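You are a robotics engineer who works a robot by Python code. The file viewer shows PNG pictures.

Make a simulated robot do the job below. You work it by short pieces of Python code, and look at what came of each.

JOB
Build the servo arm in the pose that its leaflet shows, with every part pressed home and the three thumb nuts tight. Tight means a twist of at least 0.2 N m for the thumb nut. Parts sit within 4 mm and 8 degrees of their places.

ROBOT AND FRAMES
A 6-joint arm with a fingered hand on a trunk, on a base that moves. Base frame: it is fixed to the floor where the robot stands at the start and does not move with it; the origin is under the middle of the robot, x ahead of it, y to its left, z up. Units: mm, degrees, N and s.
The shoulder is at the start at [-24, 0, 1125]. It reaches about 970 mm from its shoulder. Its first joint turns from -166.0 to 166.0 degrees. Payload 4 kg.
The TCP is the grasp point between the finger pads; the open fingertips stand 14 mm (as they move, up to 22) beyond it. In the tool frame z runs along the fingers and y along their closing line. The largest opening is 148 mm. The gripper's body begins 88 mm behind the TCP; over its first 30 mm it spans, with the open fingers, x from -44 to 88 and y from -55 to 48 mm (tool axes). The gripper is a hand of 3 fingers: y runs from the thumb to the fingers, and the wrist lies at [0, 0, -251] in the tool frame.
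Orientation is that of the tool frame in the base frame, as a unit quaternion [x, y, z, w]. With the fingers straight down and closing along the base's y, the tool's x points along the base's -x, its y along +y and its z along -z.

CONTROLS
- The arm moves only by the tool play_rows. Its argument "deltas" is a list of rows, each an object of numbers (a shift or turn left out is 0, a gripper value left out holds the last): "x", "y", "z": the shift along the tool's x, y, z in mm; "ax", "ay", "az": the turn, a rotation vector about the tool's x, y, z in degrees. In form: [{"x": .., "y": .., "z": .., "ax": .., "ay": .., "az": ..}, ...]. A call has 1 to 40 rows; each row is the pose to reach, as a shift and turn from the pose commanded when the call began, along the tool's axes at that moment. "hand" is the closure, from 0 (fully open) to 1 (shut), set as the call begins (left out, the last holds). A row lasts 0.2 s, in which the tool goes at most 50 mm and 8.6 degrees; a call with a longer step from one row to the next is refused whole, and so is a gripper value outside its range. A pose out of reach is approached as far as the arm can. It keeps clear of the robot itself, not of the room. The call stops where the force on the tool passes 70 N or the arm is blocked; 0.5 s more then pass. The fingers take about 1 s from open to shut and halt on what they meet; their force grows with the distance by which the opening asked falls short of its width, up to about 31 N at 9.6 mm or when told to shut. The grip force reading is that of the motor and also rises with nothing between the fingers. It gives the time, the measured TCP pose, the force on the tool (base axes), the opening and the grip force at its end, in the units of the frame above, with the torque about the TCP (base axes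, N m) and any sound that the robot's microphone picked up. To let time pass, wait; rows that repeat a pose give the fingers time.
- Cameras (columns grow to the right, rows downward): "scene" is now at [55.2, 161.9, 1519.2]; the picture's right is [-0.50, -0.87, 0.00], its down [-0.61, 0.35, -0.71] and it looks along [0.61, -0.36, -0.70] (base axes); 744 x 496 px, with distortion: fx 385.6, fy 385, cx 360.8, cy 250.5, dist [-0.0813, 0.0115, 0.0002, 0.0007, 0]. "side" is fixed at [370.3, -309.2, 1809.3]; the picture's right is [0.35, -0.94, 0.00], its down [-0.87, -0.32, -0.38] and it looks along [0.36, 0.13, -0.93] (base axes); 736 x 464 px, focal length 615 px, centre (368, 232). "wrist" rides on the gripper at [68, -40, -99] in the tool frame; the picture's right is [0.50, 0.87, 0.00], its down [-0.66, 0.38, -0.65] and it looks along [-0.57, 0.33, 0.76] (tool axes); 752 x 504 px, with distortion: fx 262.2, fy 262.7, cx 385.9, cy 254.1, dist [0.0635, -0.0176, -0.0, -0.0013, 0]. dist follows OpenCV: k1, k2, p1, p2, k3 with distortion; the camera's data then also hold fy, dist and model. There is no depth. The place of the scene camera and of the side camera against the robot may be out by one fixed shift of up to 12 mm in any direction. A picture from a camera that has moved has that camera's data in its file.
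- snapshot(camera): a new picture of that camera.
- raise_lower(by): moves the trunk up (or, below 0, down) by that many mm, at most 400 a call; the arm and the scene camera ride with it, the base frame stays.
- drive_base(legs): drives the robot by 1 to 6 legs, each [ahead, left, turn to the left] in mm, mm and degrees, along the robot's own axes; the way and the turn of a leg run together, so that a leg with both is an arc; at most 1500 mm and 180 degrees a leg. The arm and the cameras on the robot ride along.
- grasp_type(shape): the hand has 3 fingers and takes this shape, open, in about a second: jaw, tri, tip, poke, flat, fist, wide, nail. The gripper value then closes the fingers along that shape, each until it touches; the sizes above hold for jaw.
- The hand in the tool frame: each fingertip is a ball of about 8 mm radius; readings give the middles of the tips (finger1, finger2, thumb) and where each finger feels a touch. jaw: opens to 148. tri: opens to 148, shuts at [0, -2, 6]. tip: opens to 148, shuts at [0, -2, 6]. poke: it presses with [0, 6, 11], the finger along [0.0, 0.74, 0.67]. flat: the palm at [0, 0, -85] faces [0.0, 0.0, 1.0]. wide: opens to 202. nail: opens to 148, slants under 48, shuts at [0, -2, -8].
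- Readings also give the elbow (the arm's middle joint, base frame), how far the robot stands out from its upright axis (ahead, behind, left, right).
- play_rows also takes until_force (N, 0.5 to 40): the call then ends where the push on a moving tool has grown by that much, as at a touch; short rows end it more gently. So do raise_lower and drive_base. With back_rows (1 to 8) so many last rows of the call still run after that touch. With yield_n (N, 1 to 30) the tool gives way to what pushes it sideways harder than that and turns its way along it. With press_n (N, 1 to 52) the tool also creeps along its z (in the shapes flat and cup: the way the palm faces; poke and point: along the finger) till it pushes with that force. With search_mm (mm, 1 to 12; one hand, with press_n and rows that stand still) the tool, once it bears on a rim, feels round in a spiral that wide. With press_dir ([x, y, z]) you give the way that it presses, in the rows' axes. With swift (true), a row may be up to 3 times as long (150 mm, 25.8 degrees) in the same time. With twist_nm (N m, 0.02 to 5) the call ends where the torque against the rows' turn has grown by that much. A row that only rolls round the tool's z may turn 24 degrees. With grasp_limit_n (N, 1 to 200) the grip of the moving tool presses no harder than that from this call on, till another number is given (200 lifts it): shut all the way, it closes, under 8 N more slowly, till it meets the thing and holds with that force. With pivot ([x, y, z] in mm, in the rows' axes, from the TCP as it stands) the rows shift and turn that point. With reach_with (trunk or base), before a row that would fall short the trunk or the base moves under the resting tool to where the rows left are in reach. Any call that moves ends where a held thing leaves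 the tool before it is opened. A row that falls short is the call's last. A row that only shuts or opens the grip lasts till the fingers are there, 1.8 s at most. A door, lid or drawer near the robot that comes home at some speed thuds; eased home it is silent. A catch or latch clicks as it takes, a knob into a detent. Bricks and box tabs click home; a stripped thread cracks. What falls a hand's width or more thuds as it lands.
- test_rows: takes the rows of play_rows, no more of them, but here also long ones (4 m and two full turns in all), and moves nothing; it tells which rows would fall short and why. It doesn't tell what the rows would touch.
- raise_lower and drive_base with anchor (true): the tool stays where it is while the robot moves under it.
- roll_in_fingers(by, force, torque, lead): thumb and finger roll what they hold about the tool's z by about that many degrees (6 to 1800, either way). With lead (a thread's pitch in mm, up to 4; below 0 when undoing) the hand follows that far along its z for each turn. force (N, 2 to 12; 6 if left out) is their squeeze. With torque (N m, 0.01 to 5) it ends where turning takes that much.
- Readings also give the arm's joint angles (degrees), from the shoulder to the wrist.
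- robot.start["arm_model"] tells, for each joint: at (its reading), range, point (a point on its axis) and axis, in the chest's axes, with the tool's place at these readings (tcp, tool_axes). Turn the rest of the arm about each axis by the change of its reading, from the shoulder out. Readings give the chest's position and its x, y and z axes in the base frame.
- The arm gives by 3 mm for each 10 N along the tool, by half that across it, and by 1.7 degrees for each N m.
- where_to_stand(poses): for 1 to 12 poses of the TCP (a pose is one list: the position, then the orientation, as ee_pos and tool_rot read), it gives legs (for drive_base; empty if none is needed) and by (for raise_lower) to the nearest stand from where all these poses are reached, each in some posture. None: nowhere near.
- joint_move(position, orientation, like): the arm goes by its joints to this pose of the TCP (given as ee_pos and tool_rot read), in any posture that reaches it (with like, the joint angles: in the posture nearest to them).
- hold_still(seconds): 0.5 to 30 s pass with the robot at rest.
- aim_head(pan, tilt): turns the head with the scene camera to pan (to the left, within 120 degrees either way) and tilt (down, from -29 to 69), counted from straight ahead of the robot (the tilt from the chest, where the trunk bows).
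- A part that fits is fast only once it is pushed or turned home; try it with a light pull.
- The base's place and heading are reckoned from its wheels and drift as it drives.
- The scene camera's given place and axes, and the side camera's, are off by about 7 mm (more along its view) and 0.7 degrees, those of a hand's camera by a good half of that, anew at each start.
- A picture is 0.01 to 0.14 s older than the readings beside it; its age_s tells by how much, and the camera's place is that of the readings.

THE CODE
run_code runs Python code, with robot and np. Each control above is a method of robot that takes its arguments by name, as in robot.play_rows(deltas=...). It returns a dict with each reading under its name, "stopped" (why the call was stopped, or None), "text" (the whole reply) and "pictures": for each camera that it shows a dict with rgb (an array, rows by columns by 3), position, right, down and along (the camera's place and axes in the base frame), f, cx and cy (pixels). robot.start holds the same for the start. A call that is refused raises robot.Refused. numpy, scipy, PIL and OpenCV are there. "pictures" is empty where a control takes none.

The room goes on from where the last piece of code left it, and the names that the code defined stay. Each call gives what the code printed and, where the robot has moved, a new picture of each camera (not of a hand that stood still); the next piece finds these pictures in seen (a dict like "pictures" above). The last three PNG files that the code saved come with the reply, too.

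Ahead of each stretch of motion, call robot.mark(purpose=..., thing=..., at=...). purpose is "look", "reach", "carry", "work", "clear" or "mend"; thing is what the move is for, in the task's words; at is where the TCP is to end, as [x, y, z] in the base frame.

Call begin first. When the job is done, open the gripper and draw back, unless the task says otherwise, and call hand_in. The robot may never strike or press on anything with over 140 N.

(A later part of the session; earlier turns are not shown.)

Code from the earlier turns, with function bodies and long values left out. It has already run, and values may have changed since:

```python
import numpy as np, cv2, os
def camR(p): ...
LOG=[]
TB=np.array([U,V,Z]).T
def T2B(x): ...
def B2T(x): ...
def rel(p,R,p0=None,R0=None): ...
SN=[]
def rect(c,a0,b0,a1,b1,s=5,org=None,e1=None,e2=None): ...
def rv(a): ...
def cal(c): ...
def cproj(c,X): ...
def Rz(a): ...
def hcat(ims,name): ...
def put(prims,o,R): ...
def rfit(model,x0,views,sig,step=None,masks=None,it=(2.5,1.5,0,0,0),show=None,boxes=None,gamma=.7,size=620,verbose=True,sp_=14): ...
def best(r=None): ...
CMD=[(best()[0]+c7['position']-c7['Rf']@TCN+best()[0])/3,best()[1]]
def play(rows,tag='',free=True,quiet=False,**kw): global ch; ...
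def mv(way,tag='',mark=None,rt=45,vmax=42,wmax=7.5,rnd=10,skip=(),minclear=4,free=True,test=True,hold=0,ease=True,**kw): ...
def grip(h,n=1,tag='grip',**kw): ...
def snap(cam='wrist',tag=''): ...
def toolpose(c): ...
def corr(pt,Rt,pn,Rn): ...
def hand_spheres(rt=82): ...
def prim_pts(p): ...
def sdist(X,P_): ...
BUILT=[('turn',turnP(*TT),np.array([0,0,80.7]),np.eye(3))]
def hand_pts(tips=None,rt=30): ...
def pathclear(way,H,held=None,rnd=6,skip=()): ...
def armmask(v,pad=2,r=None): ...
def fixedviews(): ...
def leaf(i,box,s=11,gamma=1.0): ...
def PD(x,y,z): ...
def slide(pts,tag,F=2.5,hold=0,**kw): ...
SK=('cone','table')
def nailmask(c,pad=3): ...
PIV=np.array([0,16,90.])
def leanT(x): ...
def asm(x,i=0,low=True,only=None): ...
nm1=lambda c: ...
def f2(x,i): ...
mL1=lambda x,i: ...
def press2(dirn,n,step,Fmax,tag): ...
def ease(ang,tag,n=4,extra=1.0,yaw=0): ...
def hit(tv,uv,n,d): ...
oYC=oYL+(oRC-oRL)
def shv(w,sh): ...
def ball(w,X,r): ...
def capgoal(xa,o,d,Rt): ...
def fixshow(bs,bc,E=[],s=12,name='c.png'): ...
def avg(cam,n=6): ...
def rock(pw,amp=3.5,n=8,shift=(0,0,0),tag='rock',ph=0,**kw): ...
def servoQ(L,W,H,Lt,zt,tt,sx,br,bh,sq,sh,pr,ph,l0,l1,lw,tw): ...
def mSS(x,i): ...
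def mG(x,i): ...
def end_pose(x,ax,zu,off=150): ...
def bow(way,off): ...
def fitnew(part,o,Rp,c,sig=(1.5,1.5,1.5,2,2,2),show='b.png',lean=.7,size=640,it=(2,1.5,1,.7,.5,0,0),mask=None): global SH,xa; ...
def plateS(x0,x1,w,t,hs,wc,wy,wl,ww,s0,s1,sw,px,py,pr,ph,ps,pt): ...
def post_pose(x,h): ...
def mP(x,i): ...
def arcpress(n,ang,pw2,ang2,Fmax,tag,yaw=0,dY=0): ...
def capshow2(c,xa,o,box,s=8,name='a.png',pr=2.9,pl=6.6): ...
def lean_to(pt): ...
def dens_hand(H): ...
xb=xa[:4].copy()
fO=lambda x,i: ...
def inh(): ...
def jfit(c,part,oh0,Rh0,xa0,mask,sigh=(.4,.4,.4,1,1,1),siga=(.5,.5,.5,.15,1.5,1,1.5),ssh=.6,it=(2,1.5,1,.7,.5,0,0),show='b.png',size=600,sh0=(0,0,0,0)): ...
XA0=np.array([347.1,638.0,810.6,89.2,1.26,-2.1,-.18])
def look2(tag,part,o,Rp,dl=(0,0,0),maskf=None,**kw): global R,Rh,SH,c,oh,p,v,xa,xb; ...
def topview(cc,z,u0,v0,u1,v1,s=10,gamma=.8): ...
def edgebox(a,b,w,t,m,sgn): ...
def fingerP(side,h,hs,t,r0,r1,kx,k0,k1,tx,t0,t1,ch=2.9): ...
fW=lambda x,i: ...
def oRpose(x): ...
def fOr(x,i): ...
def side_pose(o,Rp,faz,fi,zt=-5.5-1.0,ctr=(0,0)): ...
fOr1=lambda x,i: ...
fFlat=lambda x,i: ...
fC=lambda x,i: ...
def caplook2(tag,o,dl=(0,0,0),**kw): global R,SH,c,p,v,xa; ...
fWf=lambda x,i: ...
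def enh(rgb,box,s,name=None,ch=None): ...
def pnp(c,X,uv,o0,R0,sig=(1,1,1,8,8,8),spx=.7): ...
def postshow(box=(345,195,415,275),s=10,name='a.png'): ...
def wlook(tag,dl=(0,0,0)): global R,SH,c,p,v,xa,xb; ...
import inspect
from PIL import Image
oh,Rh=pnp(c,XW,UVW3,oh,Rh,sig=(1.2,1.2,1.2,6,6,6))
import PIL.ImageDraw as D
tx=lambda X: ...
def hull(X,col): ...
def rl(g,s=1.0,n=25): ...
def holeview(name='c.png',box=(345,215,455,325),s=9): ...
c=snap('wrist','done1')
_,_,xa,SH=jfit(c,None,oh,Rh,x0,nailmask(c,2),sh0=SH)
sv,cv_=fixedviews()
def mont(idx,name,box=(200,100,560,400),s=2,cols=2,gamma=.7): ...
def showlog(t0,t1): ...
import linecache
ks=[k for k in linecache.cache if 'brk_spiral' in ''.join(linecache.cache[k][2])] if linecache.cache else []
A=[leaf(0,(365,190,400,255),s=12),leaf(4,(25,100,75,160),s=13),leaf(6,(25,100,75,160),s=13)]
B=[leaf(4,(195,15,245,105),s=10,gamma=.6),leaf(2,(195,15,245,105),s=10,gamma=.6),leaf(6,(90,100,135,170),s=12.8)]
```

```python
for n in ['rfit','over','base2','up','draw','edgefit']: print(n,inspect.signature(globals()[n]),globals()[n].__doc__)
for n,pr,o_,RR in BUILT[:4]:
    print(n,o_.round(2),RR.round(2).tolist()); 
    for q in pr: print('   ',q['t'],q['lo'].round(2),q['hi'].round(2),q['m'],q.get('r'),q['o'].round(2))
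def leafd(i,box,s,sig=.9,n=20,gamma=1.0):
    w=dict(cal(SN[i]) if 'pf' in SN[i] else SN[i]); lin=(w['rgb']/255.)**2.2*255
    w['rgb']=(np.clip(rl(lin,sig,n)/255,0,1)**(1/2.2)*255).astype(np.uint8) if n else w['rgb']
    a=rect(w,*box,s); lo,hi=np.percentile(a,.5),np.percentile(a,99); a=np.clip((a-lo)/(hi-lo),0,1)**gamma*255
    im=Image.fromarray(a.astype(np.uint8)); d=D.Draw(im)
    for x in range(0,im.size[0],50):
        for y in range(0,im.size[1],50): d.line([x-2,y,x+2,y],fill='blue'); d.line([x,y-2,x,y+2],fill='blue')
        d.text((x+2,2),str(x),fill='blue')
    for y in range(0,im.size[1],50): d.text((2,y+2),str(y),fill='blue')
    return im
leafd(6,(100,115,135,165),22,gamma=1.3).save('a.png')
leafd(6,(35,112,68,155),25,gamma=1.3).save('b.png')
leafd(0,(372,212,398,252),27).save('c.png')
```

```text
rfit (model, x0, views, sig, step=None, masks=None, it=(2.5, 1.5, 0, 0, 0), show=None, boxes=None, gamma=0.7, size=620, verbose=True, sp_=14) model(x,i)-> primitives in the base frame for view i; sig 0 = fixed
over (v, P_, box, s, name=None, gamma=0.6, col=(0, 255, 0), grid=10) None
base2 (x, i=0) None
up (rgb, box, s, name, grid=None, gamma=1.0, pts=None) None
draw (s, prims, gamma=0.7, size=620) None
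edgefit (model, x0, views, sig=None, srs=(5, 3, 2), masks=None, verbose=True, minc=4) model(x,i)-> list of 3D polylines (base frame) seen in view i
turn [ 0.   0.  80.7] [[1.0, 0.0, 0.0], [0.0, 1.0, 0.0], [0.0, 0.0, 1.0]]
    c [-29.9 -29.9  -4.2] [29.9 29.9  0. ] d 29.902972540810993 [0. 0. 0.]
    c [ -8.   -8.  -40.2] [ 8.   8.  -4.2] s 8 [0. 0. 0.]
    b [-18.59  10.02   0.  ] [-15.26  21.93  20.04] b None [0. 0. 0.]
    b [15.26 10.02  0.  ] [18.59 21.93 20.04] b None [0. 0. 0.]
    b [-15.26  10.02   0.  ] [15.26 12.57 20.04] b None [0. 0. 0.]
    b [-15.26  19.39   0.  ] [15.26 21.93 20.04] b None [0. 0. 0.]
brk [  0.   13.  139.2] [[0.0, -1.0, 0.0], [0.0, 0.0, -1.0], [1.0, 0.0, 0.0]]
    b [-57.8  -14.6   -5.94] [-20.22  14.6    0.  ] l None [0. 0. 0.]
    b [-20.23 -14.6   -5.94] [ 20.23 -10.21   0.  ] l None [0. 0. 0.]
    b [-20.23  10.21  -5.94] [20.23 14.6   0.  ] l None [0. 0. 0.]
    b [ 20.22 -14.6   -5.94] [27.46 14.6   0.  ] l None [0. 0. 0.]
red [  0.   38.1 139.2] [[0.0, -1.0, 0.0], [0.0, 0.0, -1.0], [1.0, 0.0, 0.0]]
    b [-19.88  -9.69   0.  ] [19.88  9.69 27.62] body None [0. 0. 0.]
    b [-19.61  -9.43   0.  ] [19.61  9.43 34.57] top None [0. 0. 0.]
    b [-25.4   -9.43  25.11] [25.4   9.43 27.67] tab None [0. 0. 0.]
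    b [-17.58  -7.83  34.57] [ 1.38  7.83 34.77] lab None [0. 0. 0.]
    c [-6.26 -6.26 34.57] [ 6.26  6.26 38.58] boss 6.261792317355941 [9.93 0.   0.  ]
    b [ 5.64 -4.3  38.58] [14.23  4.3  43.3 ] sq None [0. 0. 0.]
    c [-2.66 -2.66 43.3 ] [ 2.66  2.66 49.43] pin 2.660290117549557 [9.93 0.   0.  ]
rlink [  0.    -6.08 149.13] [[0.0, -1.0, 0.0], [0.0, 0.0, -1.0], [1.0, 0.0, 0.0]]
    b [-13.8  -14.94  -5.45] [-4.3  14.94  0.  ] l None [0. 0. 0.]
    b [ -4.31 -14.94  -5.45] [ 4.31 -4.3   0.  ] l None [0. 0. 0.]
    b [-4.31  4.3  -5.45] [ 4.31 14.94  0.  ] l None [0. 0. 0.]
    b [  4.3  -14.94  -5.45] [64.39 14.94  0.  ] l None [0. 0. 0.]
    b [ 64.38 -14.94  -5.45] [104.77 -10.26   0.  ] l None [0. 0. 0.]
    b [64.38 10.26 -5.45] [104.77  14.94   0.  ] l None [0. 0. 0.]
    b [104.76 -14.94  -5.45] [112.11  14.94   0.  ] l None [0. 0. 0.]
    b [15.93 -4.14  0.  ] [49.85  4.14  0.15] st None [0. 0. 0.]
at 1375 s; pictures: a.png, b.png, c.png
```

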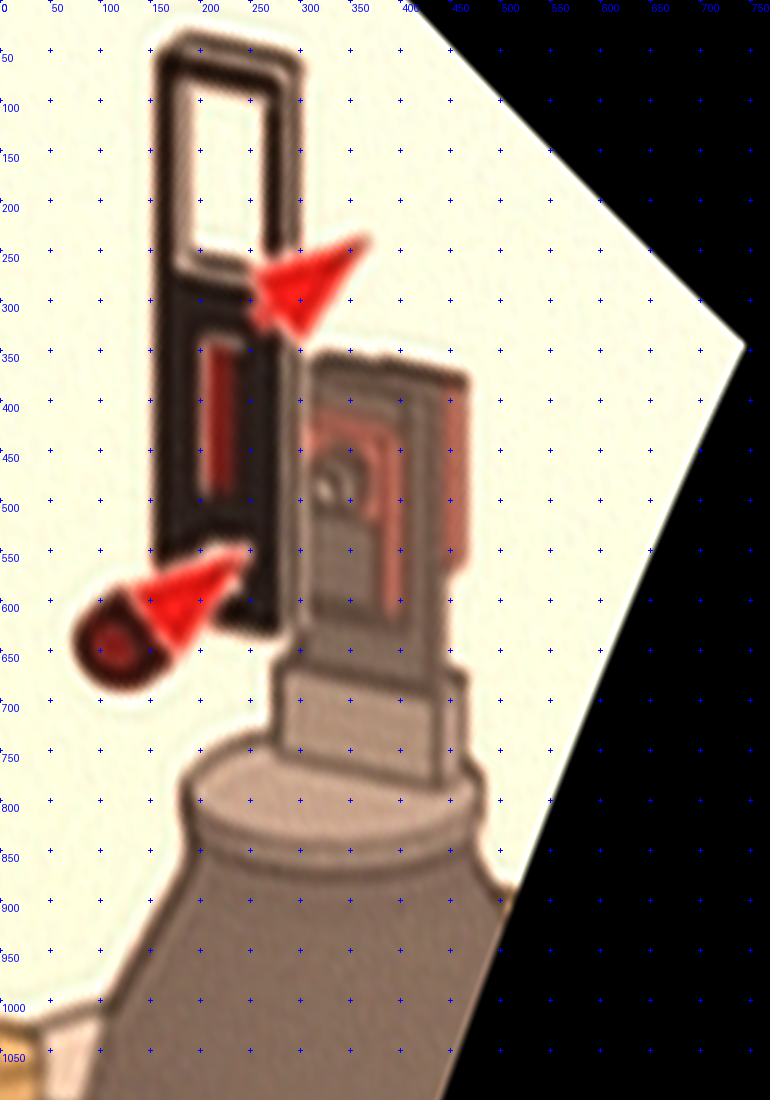

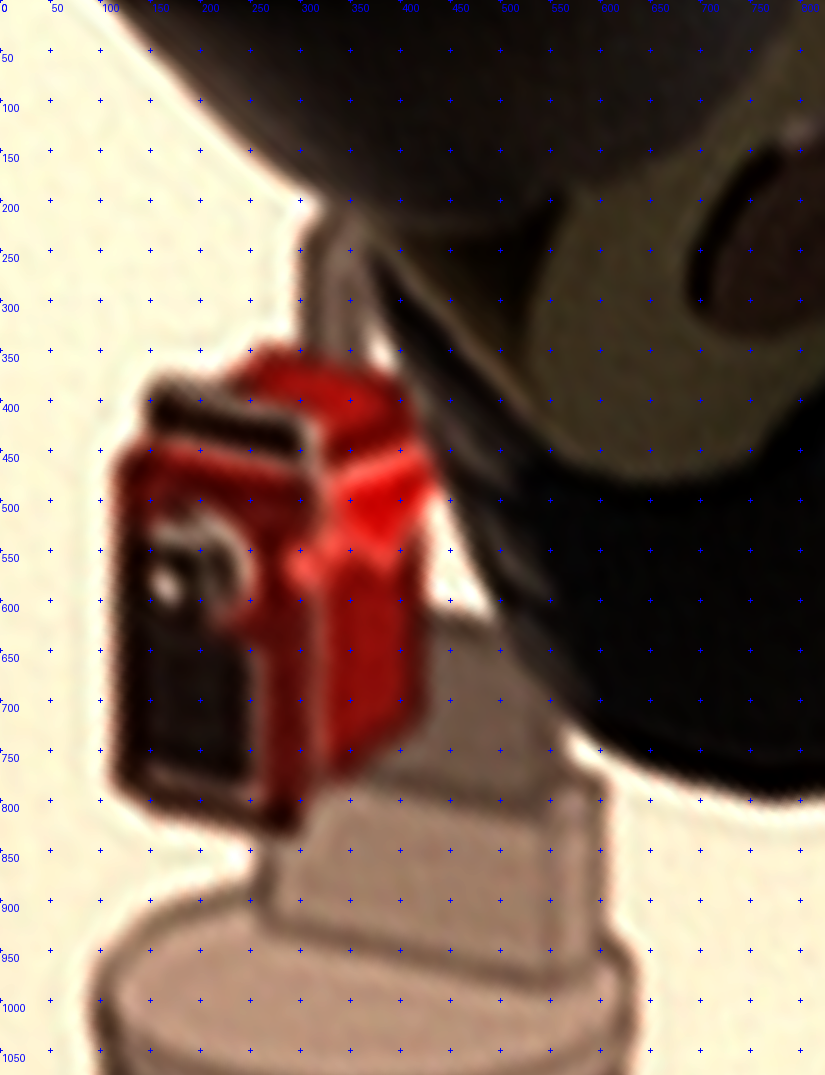

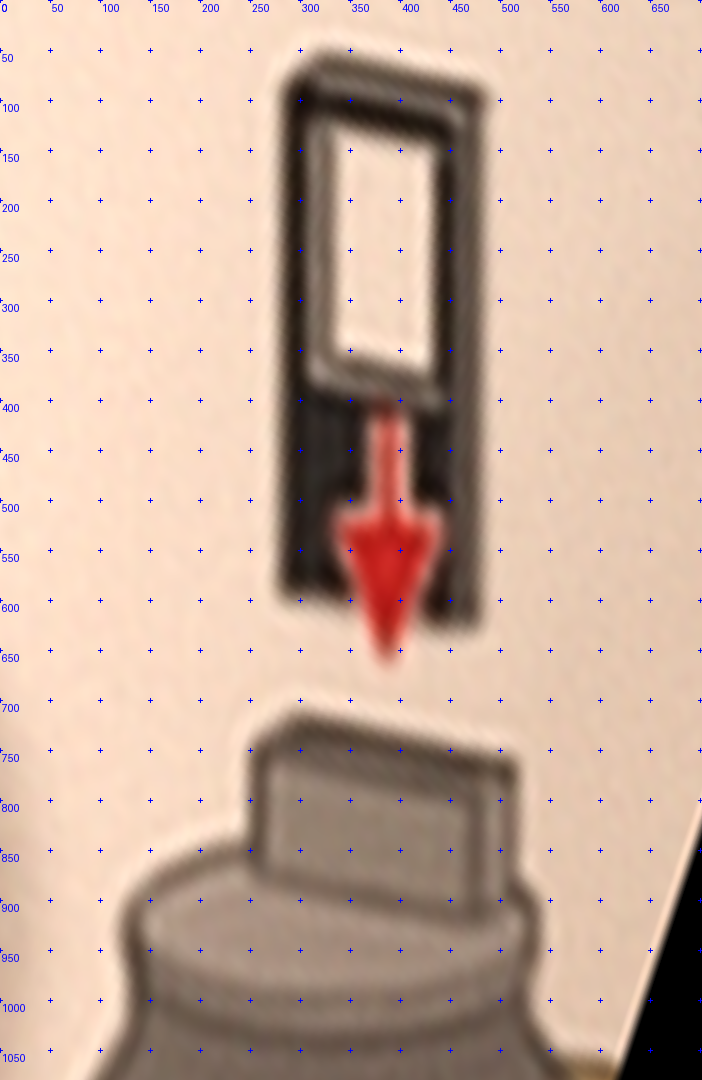

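```python
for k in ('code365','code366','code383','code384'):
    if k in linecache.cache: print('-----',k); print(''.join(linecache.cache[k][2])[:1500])
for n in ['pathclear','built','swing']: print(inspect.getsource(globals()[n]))
Lh=[L for L in LOG if L['tag']=='hold_in'][-1]; pH,RH=best(Lh)
PB=TB@Rz(xb[3]); print((PB.T@RH).round(2)); print((PB.T@best()[1]).round(2)); print(oYC, B2T(pH))
oo,R_=leanT(xa); print('old grip in build frame now',(R_.T@(pH-oo)).round(1)); o0,R0_=leanT(XA0); print('then',(R0_.T@(pH-o0)).round(1))
```

```text
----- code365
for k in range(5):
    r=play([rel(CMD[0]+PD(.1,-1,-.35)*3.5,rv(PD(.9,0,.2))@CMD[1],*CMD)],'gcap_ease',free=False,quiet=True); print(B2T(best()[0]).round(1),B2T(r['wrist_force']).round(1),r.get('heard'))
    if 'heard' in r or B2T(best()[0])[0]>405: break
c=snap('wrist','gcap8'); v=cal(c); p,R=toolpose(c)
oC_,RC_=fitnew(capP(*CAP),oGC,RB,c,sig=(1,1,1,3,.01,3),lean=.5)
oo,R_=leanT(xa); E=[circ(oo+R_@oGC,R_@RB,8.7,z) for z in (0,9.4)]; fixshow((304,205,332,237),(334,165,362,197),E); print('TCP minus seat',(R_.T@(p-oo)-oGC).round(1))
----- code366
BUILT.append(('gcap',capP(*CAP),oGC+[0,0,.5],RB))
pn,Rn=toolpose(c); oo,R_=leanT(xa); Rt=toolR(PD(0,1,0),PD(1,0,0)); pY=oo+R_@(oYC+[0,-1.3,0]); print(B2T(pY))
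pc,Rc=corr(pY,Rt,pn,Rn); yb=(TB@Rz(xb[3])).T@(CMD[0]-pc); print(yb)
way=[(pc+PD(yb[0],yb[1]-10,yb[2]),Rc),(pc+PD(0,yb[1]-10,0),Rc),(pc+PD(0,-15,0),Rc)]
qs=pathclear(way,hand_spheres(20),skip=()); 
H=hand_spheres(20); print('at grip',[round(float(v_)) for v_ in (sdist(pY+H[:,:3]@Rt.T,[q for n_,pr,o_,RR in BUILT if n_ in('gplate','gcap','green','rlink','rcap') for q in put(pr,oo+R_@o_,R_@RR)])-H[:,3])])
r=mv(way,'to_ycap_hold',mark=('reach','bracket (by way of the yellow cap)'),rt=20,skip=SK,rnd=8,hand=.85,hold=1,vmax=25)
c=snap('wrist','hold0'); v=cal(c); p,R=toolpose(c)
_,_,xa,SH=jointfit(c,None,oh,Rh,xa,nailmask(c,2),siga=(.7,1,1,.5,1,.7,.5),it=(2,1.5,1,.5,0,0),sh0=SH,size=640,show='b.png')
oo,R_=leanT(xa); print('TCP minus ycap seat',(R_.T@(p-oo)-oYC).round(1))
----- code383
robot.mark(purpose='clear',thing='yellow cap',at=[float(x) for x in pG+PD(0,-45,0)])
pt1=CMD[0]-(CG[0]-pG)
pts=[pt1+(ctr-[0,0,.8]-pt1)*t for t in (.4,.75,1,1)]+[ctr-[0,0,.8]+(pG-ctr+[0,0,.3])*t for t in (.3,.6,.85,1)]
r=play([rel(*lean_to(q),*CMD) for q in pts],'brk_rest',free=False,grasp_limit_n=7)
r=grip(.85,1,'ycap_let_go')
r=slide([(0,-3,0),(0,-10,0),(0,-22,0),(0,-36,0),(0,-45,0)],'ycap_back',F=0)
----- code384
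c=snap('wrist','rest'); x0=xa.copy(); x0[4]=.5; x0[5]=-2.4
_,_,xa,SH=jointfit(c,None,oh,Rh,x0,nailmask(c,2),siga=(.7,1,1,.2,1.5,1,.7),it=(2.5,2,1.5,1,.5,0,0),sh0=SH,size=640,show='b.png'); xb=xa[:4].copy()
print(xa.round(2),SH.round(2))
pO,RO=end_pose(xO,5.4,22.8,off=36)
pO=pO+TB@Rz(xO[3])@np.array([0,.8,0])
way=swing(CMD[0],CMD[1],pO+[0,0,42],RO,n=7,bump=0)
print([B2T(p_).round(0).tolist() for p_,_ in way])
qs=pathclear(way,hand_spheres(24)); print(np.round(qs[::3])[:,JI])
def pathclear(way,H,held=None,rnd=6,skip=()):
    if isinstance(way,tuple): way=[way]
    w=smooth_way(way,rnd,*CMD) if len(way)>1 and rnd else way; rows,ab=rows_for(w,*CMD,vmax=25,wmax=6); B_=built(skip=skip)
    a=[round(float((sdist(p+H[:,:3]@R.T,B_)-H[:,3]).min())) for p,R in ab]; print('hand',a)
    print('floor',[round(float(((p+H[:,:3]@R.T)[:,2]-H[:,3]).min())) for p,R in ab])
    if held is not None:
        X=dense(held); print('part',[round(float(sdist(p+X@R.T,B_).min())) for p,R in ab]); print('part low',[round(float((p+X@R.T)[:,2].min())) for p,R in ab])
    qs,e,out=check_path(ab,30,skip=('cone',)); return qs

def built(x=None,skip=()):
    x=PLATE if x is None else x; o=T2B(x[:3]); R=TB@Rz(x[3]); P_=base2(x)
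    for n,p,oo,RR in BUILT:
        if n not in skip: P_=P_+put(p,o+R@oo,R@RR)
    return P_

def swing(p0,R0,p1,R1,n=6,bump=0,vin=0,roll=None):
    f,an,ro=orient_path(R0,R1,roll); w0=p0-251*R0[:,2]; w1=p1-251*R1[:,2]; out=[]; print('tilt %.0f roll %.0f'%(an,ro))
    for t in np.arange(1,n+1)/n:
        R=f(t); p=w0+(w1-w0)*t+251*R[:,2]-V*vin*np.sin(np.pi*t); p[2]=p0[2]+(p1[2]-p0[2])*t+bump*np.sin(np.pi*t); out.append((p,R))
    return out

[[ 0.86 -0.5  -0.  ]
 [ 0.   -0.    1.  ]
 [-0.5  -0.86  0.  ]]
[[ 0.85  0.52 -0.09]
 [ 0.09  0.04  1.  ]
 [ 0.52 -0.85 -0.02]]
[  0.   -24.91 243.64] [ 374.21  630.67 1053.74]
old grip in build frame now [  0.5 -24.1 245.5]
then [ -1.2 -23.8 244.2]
at 1375 s; pictures: none, as the robot has not moved
```

```python
pn,Rn=toolpose(c); oo,R_=leanT(xa)
xh=(PB.T@Rn)[:,0].copy(); xh[1]=0; xh/=np.linalg.norm(xh); zh=np.array([0,1.,0]); Rt=PB@np.c_[xh,np.cross(zh,xh),zh]
pY=oo+R_@(oYC+[0,.4,0]); pc,Rc=corr(pY,Rt,pn,Rn); print(B2T(pY),(PB.T@(CMD[0]-pc)).round(1))
way=[(pc+PD(-4,-48,-3),Rc),(pc+PD(0,-15,0),Rc)]
qs=pathclear(way,hand_spheres(20),rnd=14); print(np.round(qs[-1]))
H=hand_pts([[13.8,8.3,-8.5],[-11.3,7.4,-8.7],[.3,-14.8,-8.9]])
print('at grip',[round(float(v_)) for v_ in (sdist(pY+H[:,:3]@Rt.T,asm(xa,low=False,only=('gplate','gcap','green','rlink','rcap','wfinger','orange','ocap','ofinger')))-H[:,3])])
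r=mv(way,'to_ycap_hold2',mark=('reach','bracket (by way of the yellow cap)'),rt=20,skip=SK,rnd=14,hand=.85,hold=1,vmax=28)
c=snap('wrist','hold2'); v=cal(c); p,R=toolpose(c)
_,_,xa,SH=jfit(c,None,oh,Rh,xa,nailmask(c,2),sh0=SH); xb=xa[:4].copy()
oo,R_=leanT(xa); print('TCP minus ycap seat',(R_.T@(p-oo)-oYC).round(1))
```

```text
[ 374.59  630.22 1051.85] [-73.6 -75.8 -65. ]
hand [21, 19, 16, 24, 22, 3, -4]
floor [936, 948, 961, 973, 984, 989, 989]
rows 7 ikerr 0.0 maxdq 2.6 qend [  9.  57.   0.  67.  83. 100.  16.] {'leaflet': (88, 24, 0), 'table': (136, 12, 0), 'wall': (138, 3, 6)}
[  9.  57.   0.  67.  83. 100.  16.]
at grip [98, 85, 72, 61, 52, 42, 33, 25, 18, 64, 52, 42, 35, 37, 36, 29, 24, 19, 75, 63, 53, 46, 43, 39, 30, 24, 19, 78, 109, 137, 170, 121, 128]
[to_ycap_hold2] t=1376.8 T [ 389.2   628.49 1052.62] dev [-0.07 -0.96 -0.33] F(T) [ 0.3 -0.  -0.8] M(T) [0. 0. 0.] open 22.3 grip 0.1 q [  9  57  68  83 100  16]
fit [  1.2   -0.01  -5.24   0.     0.     0.   346.44 637.18 809.7   89.45   1.18  -2.61  -0.49  -0.88  -0.9   -0.77  -0.79] 
   +- [0.   0.   0.   0.   0.   0.   0.04 0.03 0.03 0.06 0.02 0.02 0.05 0.08 0.12 0.11 0.17] res [11.6, 20.7, 23.1] last step 0.04
TCP minus ycap seat [ -0.3 -14.6   1.1]
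at 1377 s; pictures: scene, wrist, side, b.png
```

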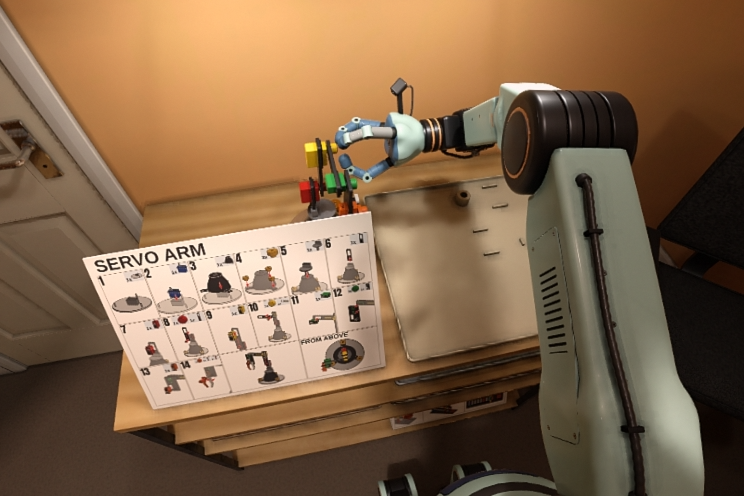

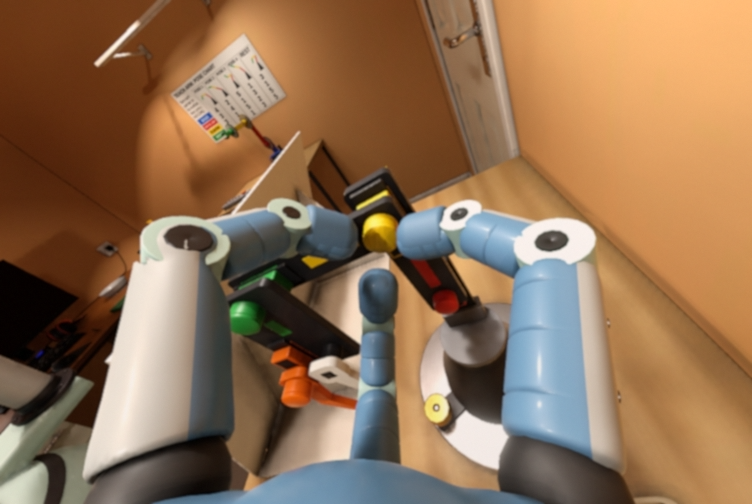

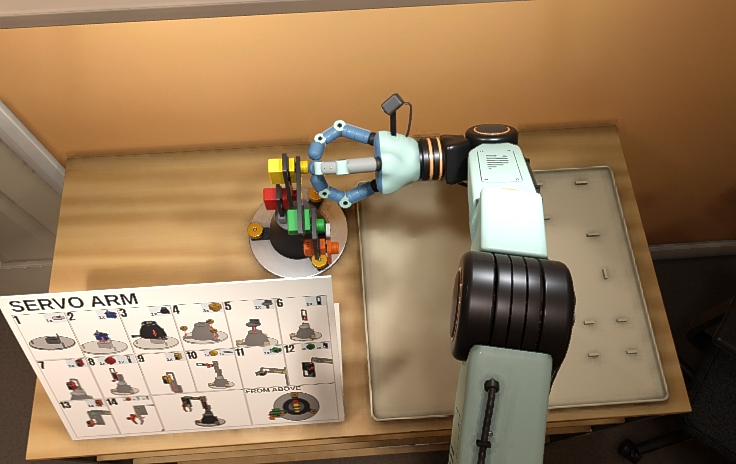

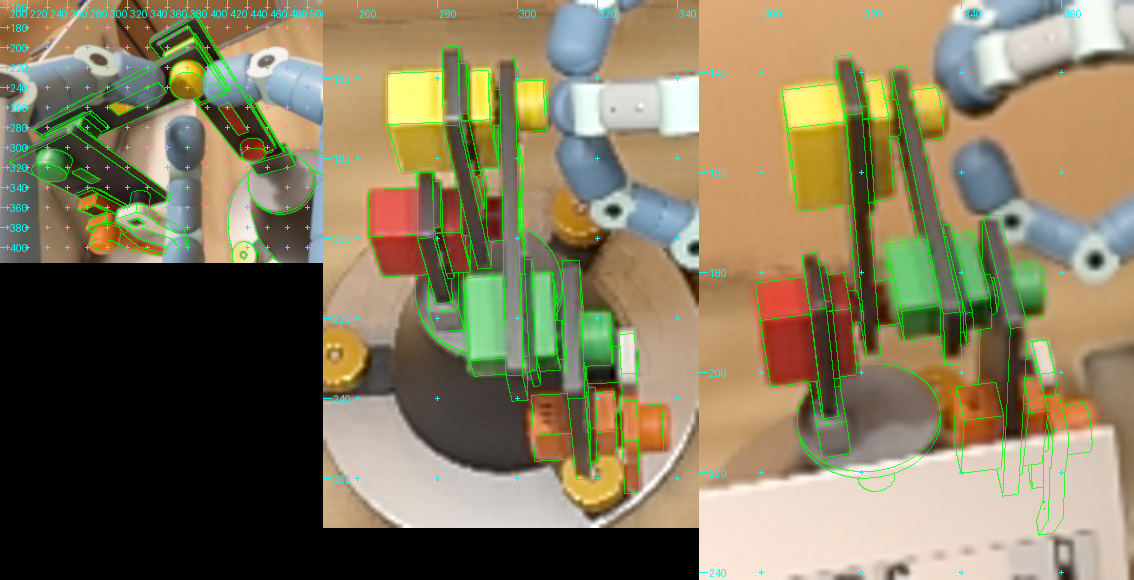

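```python
e0=R_.T@(p-oo)-oYC
r=slide([(.3,5,-.2),(.6,10,-.4),(.7,13.5,-.5),(.7,-e0[1]+.6,-.5)],'hold_in2',F=None)
r=grip(1.0,2,grasp_limit_n=14)
pG,RG0=best(); piv=T2B(xa[:3])+TB@Rz(xa[3])@PIV; CG=(CMD[0].copy(),CMD[1].copy())
oo,R_=leanT(xa); qG=R_.T@(pG-oo); xu=xa.copy(); xu[4:7]=(-.35,0,-.8); ou,Ru=leanT(xu); ctr=ou+Ru@qG
print('grip in build frame',qG.round(1),'to upright',(PB.T@(ctr-pG)).round(1),B2T(ctr),PIV)
```

```text
[hold_in2] t=1378.1 T [ 373.6   629.7  1051.57] dev [-0.46 -0.3  -0.79] F(T) [-0.3 -0.5 -0.1] M(T) [0.   0.   0.04] open 22.3 grip 0.1 q [ 8 56 68 83 99 16]
   went (plate XYZ) [ 1.1 15.6 -1.1]
[grip] t=1379.2 T [ 373.64  629.82 1051.58] dev [-0.42 -0.19 -0.77] F(T) [1.2 0.3 1.5] M(T) [ 0.01  0.02 -0.07] open 15.0 grip 9.6 q [ 8 56 68 84 99 15]
   meanF(T) [0.47 0.38 0.58]
   tips [[13.9, 7.7, -7.5], [-11.5, 7.6, -8.6], [0.4, -15.3, -7.2]] touch [[8.2, 8.9, -0.2], [-7.7, 3.6, -9.5], [-1.1, -9.8, -7.4]]
grip in build frame [  0.2 -24.1 242.9] to upright [6.8 4.  1.3] [ 369.65  636.6  1052.85] [ 0. 16. 90.]
at 1379 s; pictures: scene, wrist, side
```

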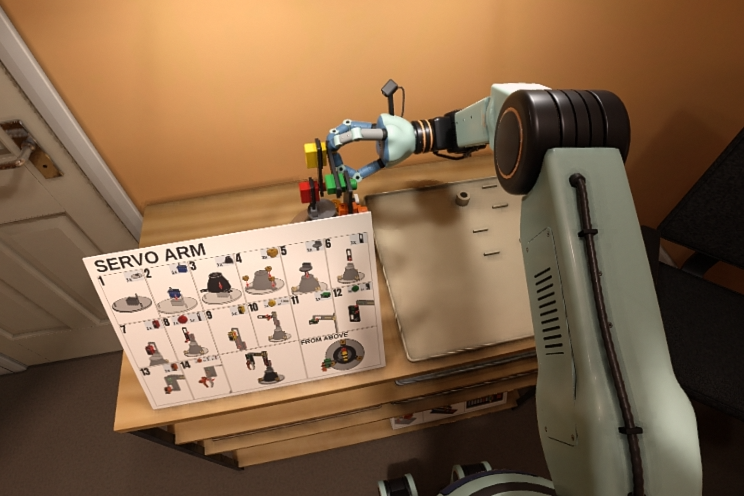

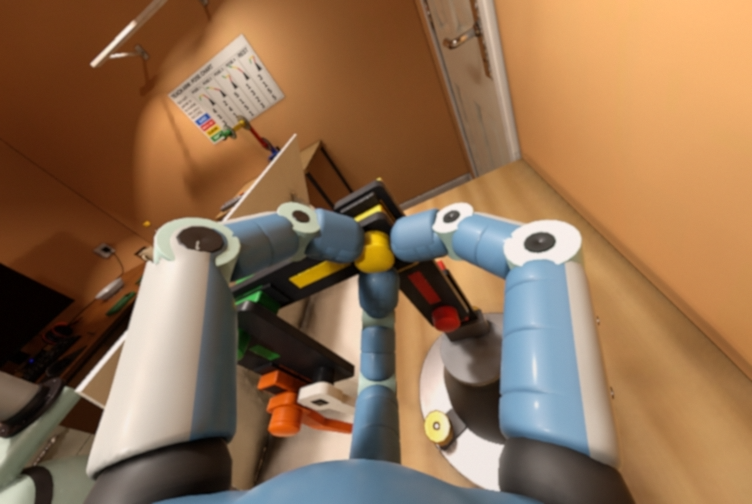

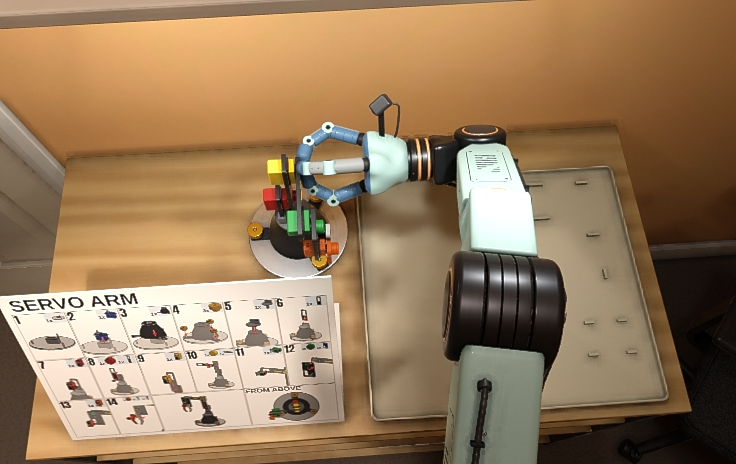

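```python
robot.mark(purpose='mend',thing='bracket (seat it again in its slot)',at=[float(x) for x in ctr])
UP=np.array([0,0,1.])
def held(pt,dz=0):
    a_,b_=lean_to(pt); return a_+UP*dz,b_
def run(ps,tag,**kw):
    r=play([rel(*q,*CMD) for q in ps],tag,free=False,**kw); print('   rel. upright',(PB.T@(best()[0]-ctr)).round(1),r['fingertips'],r.get('touch'),r.get('heard','')); return r
r=run([held(pG+(ctr-pG)*t,.4*t) for t in (.2,.5,.8,1,1)]+[held(ctr,.4+.35*k) for k in range(1,8)],'brk_up1',until_force=4.5)
if 'heard' not in r and not r['stopped']:
    r=run([held(ctr,z) for z in (3.8,5,6,6.8,6.8,6.8)],'brk_up2',until_force=4.0)
c=snap('wrist','lifted'); v=cal(c); p,R=toolpose(c)
def liftfit(x0,dz0,show='b.png'):
    v=cal(c); sv,cv_=fixedviews(); views=[v,sv,cv_]
    def f(x,i):
        xx=np.r_[xa[:4],x[:3]]; o,Rr=leanT(xx); P_=asm(xx,low=(i==0),only=('turn',))
        for n,pr,o_,RR in BUILT[1:]: P_=P_+put(pr,o+Rr@o_+UP*x[3],Rr@RR)
        P_=put(P_,T2B(x[8:11]),np.eye(3))
        if i: w=views[i]; P_=put(P_,w['right']*x[2+2*i]+w['down']*x[3+2*i],np.eye(3))
        return P_
    x=np.r_[x0,dz0,SH,0,0,0]; bx=[]
    for i,w in enumerate(views):
        X=np.concatenate([prim_pts(q) for q in f(x,1)]); Xc=(X-w['position'])@camR(w); X=X[(Xc[:,2]>15)&(np.hypot(Xc[:,0],Xc[:,1])<1.8*Xc[:,2])]; uv=cproj(w,X); H_,W_=w['rgb'].shape[:2]
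        bx.append((max(int(uv[:,0].min())-10,0),max(int(uv[:,1].min())-10,0),min(int(uv[:,0].max())+10,W_),min(int(uv[:,1].max())+10,H_)))
    return rfit(f,x,views,[1.5,1.5,1.5,3]+[.5]*4+[.5]*3,step=[.3]*3+[.3]+[.4]*4+[.3]*3,masks=[nailmask(c,2),armmask(sv,1),armmask(cv_,1)],it=(2,1.5,1,.7,.5,0,0),show=show,boxes=bx,size=600)
xl=liftfit([-.3,-.2,-.8],5)
```

```text
[brk_up1] t=1381.9 T [ 369.3   637.5  1053.43] dev [-0.77  0.71 -3.04] F(T) [ 0.4  0.  -1.9] M(T) [ 0.02  0.   -0.09] open 14.4 grip 14.2 q [ 7 57 66 83 98 19]
   STOP: stopped in row 11: the force on the tool changed by as much as was asked; the commanded pose now lies on the row's line, as far along as the tool got
   rel. upright [0.9 0.3 0.6] [[13.1, 8.1, -6.5], [-11.5, 7.6, -8.6], [0.4, -15.3, -7.2]] [[6.8, 8.8, -0.4], [-8.0, 4.3, -9.4], [-1.3, -9.7, -6.1]] 
fit [-0.94 -0.68 -1.2   2.98  1.28  0.12  1.06 -0.04 -0.3   0.43 -0.42] 
   +- [0.04 0.04 0.05 0.14 0.11 0.16 0.13 0.19 0.06 0.05 0.13] res [17.3, 25.0, 24.6] last step 0.28
at 1382 s; pictures: scene, wrist, side, b.png
```

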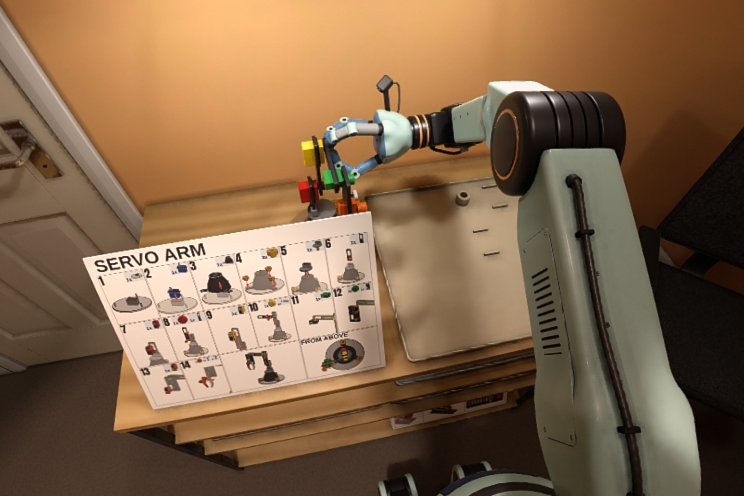

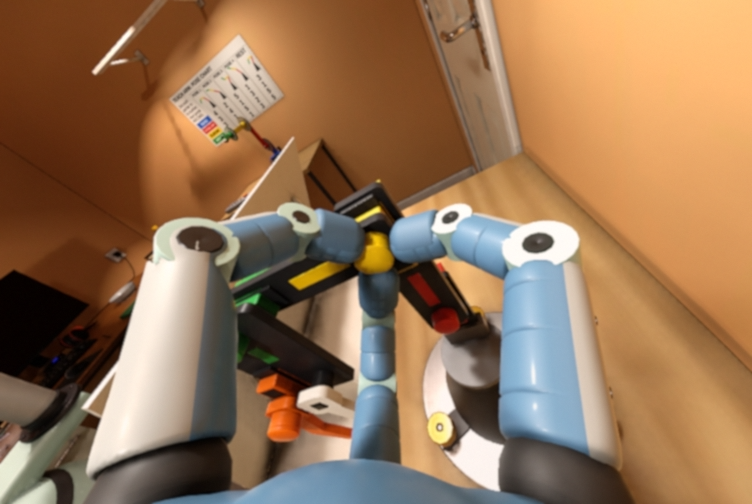

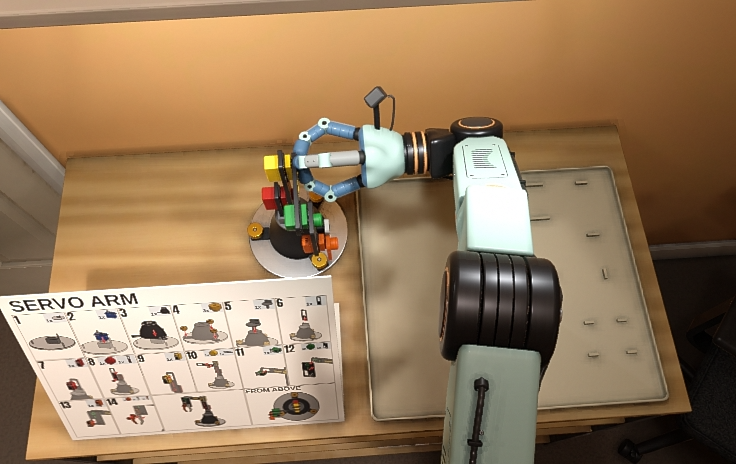

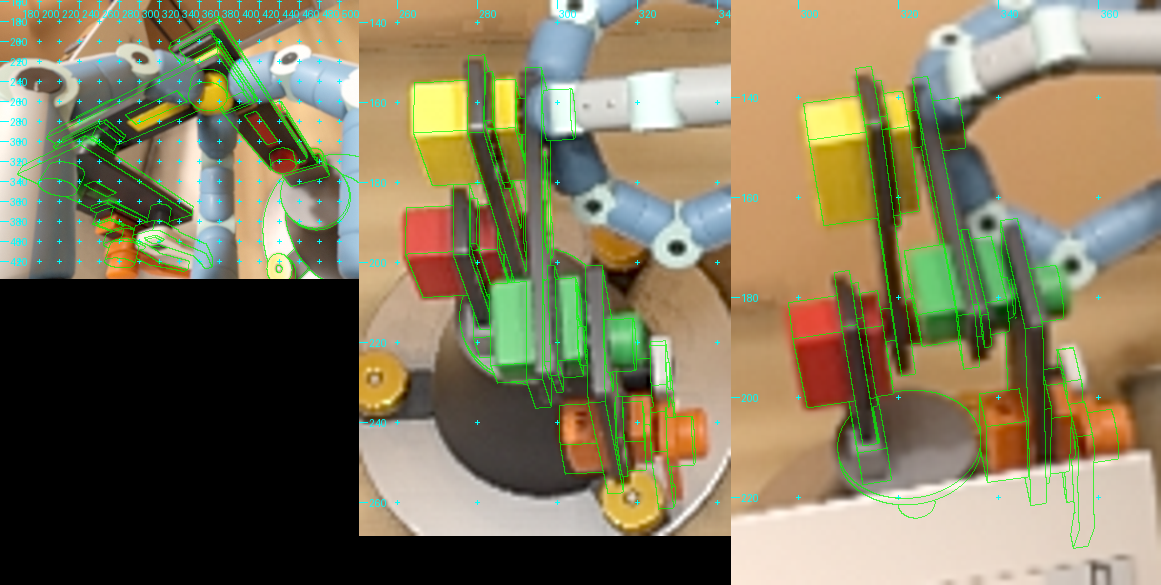

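```python
xl=liftfit([-.2,0,1],0); xl=liftfit(xl[:3],xl[3])
```

```text
fit [-0.48 -1.02  0.73  0.48 -1.22 -0.46 -1.   -0.42  0.05  0.66  0.22] 
   +- [0.02 0.02 0.03 0.1  0.08 0.13 0.11 0.16 0.04 0.03 0.09] res [11.8, 21.5, 22.9] last step 0.03
fit [-0.45 -1.    0.72  0.42 -1.28 -0.38 -1.09 -0.4   0.1   0.68  0.33] 
   +- [0.02 0.02 0.03 0.1  0.08 0.13 0.11 0.16 0.04 0.03 0.1 ] res [11.9, 21.3, 23.0] last step 0.06
at 1382 s; pictures: b.png
```

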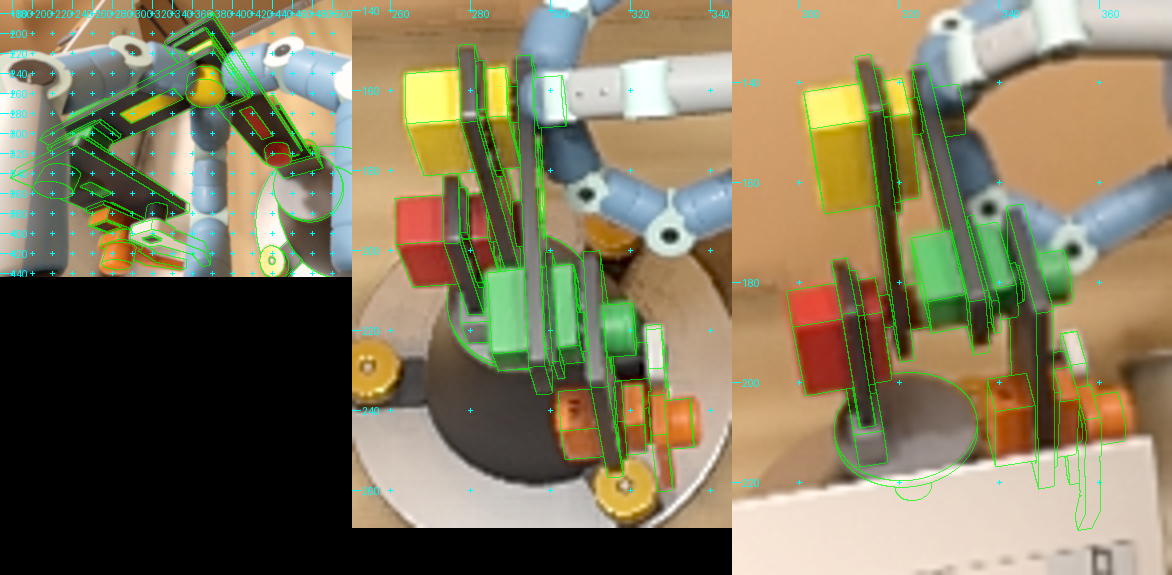

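```python
pA,RA=CMD[0].copy(),CMD[1].copy(); bA=best()[0].copy()
Qs=rv(PD(0,1.0,-2.0))
def hp_(dx=0,dy=0,dz=0,t=1):
    """held pose: squared, then leaned by (dx,dy) at the cap and raised by dz"""
    Q=rv(PD(-np.degrees(dy/153),np.degrees(dx/153),0))@rv(PD(0,1.0,-2.0)*t)
    return pA+PD(1.4*t+dx,dy,dz+.3*dy),Q@RA
r=run([hp_(dz=.15,t=.4),hp_(dz=.3,t=.8),hp_(dz=.5),hp_(dz=.8),hp_(dz=1.1),hp_(dz=1.5),hp_(dz=2),hp_(dz=3),hp_(dz=4.3),hp_(dz=5.5),hp_(dz=6),hp_(dz=6),hp_(dz=6)],'brk_up2',until_force=4.5)
c=snap('wrist','lifted'); v=cal(c); p,R=toolpose(c)
xl=liftfit([-.4,-.3,0],min(6,.4+best()[0][2]-bA[2]),show=None); xl=liftfit(xl[:3],xl[3])
```

```text
[brk_up2] t=1384.6 T [ 370.04  638.59 1060.11] dev [ 0.85 -0.3   0.39] F(T) [-0.2 -1.1 -2.7] M(T) [0.02 0.06 0.01] open 14.1 grip 13.7 q [ 7 55 68 84 97 20]
   meanF(T) [-0.75 -0.42 -2.34]
   rel. upright [ 2.  -0.4  7.3] [[12.0, 5.5, -8.7], [-11.5, 7.6, -8.6], [-0.5, -15.6, -9.4]] [[6.9, 4.5, -8.5], [-8.0, 4.3, -9.0], [-0.8, -10.1, -6.0]] 
fit [-0.29  0.02 -0.54  6.59 -1.44 -0.47 -1.09 -0.06  0.57  0.64  0.36] 
   +- [0.02 0.02 0.03 0.1  0.08 0.12 0.1  0.15 0.04 0.04 0.1 ] res [12.1, 22.1, 22.4] last step 0.03
fit [-0.09  0.04 -0.71  6.71 -1.63 -0.26 -1.23  0.19  0.46  0.73  0.56] 
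   +- [0.02 0.02 0.03 0.1  0.09 0.13 0.1  0.15 0.04 0.04 0.1 ] res [11.8, 22.3, 22.6] last step 0.14
at 1385 s; pictures: scene, wrist, side, b.png
```

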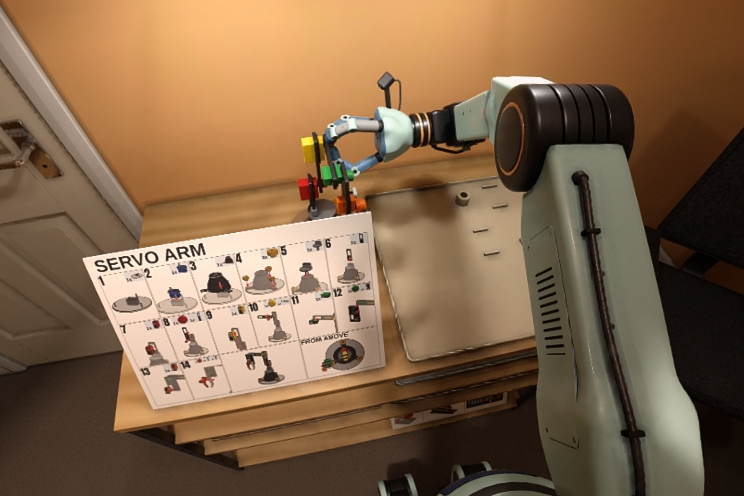

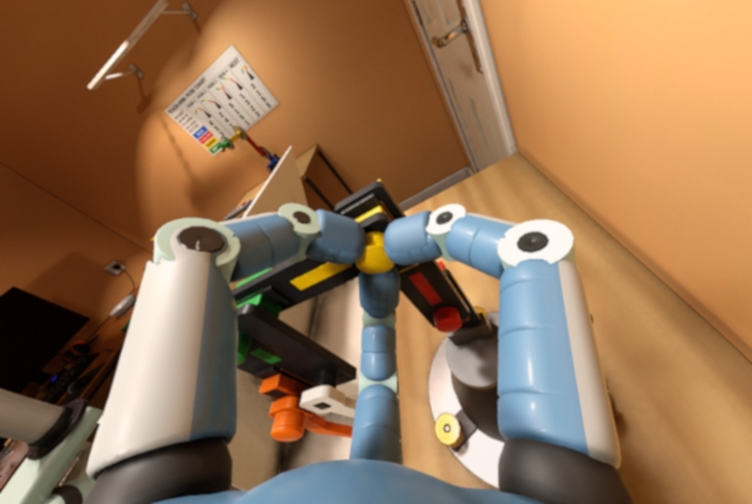

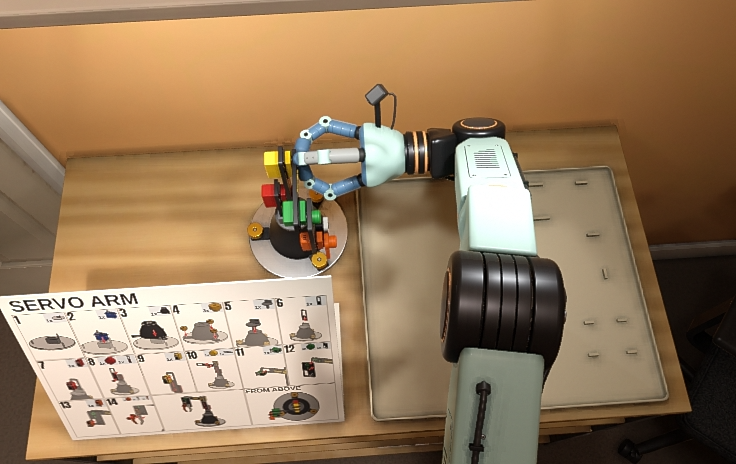

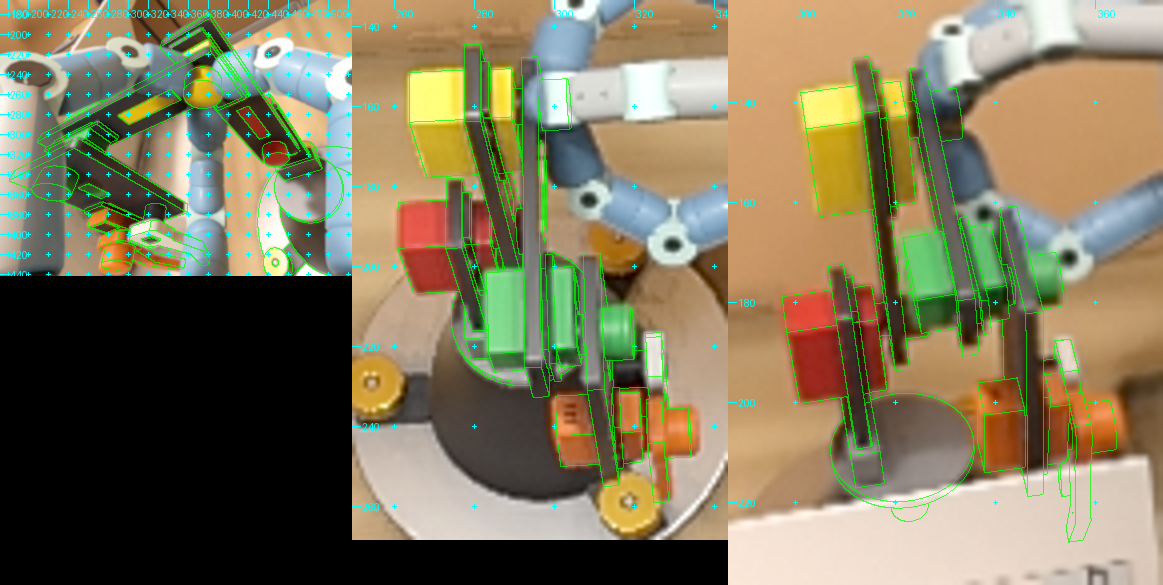

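```python
robot.mark(purpose='work',thing='bracket (press it home)',at=[float(x) for x in best()[0]-UP*8])
zs=[5,3.5,2.2,1.4]+list(np.arange(1.0,-1.7,-.33))
r=run([hp_(dz=z) for z in zs]+[hp_(dz=zs[-1])]*2,'brk_down1',until_force=9)
zc=zs[-1]
while 'heard' not in r and not r['stopped'] and np.array(r.get('mean force',r['wrist_force']))[2]<4.5 and zc>-5:
    r=run([hp_(dz=zc-.4),hp_(dz=zc-.8),hp_(dz=zc-.8),hp_(dz=zc-.8)],'brk_down2',quiet=True); zc-=.8; print('    F',B2T(r.get('mean force',r['wrist_force'])).round(1))
c=snap('wrist','down'); v=cal(c); p,R=toolpose(c)
xl=liftfit([-.2,0,-.7],0,show=None); xl=liftfit(xl[:3],xl[3])
```

```text
[brk_down1] t=1387.8 T [ 369.85  638.42 1053.3 ] dev [ 0.66 -0.47  1.22] F(T) [-0.7  0.3 -1.3] M(T) [0.07 0.07 0.03] open 14.0 grip 14.1 q [ 7 56 68 84 96 20]
   meanF(T) [-0.4   0.12 -1.62]
   rel. upright [ 1.8 -0.2  0.5] [[12.0, 5.5, -8.7], [-13.1, 7.2, -9.8], [-0.2, -15.3, -8.3]] [[7.0, 2.8, -7.4], [-9.6, 2.8, -9.1], [-1.0, -9.5, -6.5]] 
   rel. upright [ 1.4 -0.7 -0.5] [[12.2, 5.7, -7.8], [-13.0, 5.6, -9.4], [-0.2, -15.3, -8.3]] [[6.5, 3.4, -7.7], [-9.1, 3.6, -8.9], [-1.0, -10.1, -5.9]] 
    F [ 0.1 -0.6  0. ]
   rel. upright [ 1.2 -1.4 -0.8] [[12.2, 5.7, -7.8], [-13.0, 5.6, -9.4], [0.2, -16.2, -7.9]] [[6.9, 3.4, -7.8], [-9.3, 2.6, -9.3], [-0.9, -11.5, -6.0]] 
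    F [ 0.5 -0.5  1.8]
   rel. upright [ 1.7 -1.1 -1.8] [[12.2, 5.7, -7.8], [-13.0, 5.6, -9.4], [0.2, -16.2, -7.9]] [[7.2, 3.5, -7.2], [-9.3, 3.2, -8.7], [-0.6, -10.8, -4.3]] 
    F [ 0.8 -0.3  3. ]
   rel. upright [ 1.6 -0.5 -2.3] [[11.8, 5.0, -7.6], [-13.7, 4.8, -9.6], [0.2, -16.2, -7.9]] [[6.5, 3.0, -7.4], [-9.2, 1.3, -9.0], [-1.1, -11.4, -4.7]] 
    F [ 1.4 -0.3  5.5]
fit [-0.13 -0.22 -1.26 -1.16 -1.09 -0.18 -1.08 -0.29 -0.19  0.99  0.49] 
   +- [0.02 0.02 0.03 0.1  0.08 0.12 0.1  0.16 0.04 0.04 0.1 ] res [10.9, 20.9, 23.4] last step 0.07
fit [-0.21 -0.27 -1.17 -1.16 -1.08 -0.27 -1.03 -0.45 -0.13  0.99  0.36] 
   +- [0.02 0.02 0.03 0.11 0.08 0.12 0.11 0.16 0.04 0.04 0.11] res [11.1, 21.0, 23.5] last step 0.04
at 1392 s; pictures: scene, wrist, side, b.png
```

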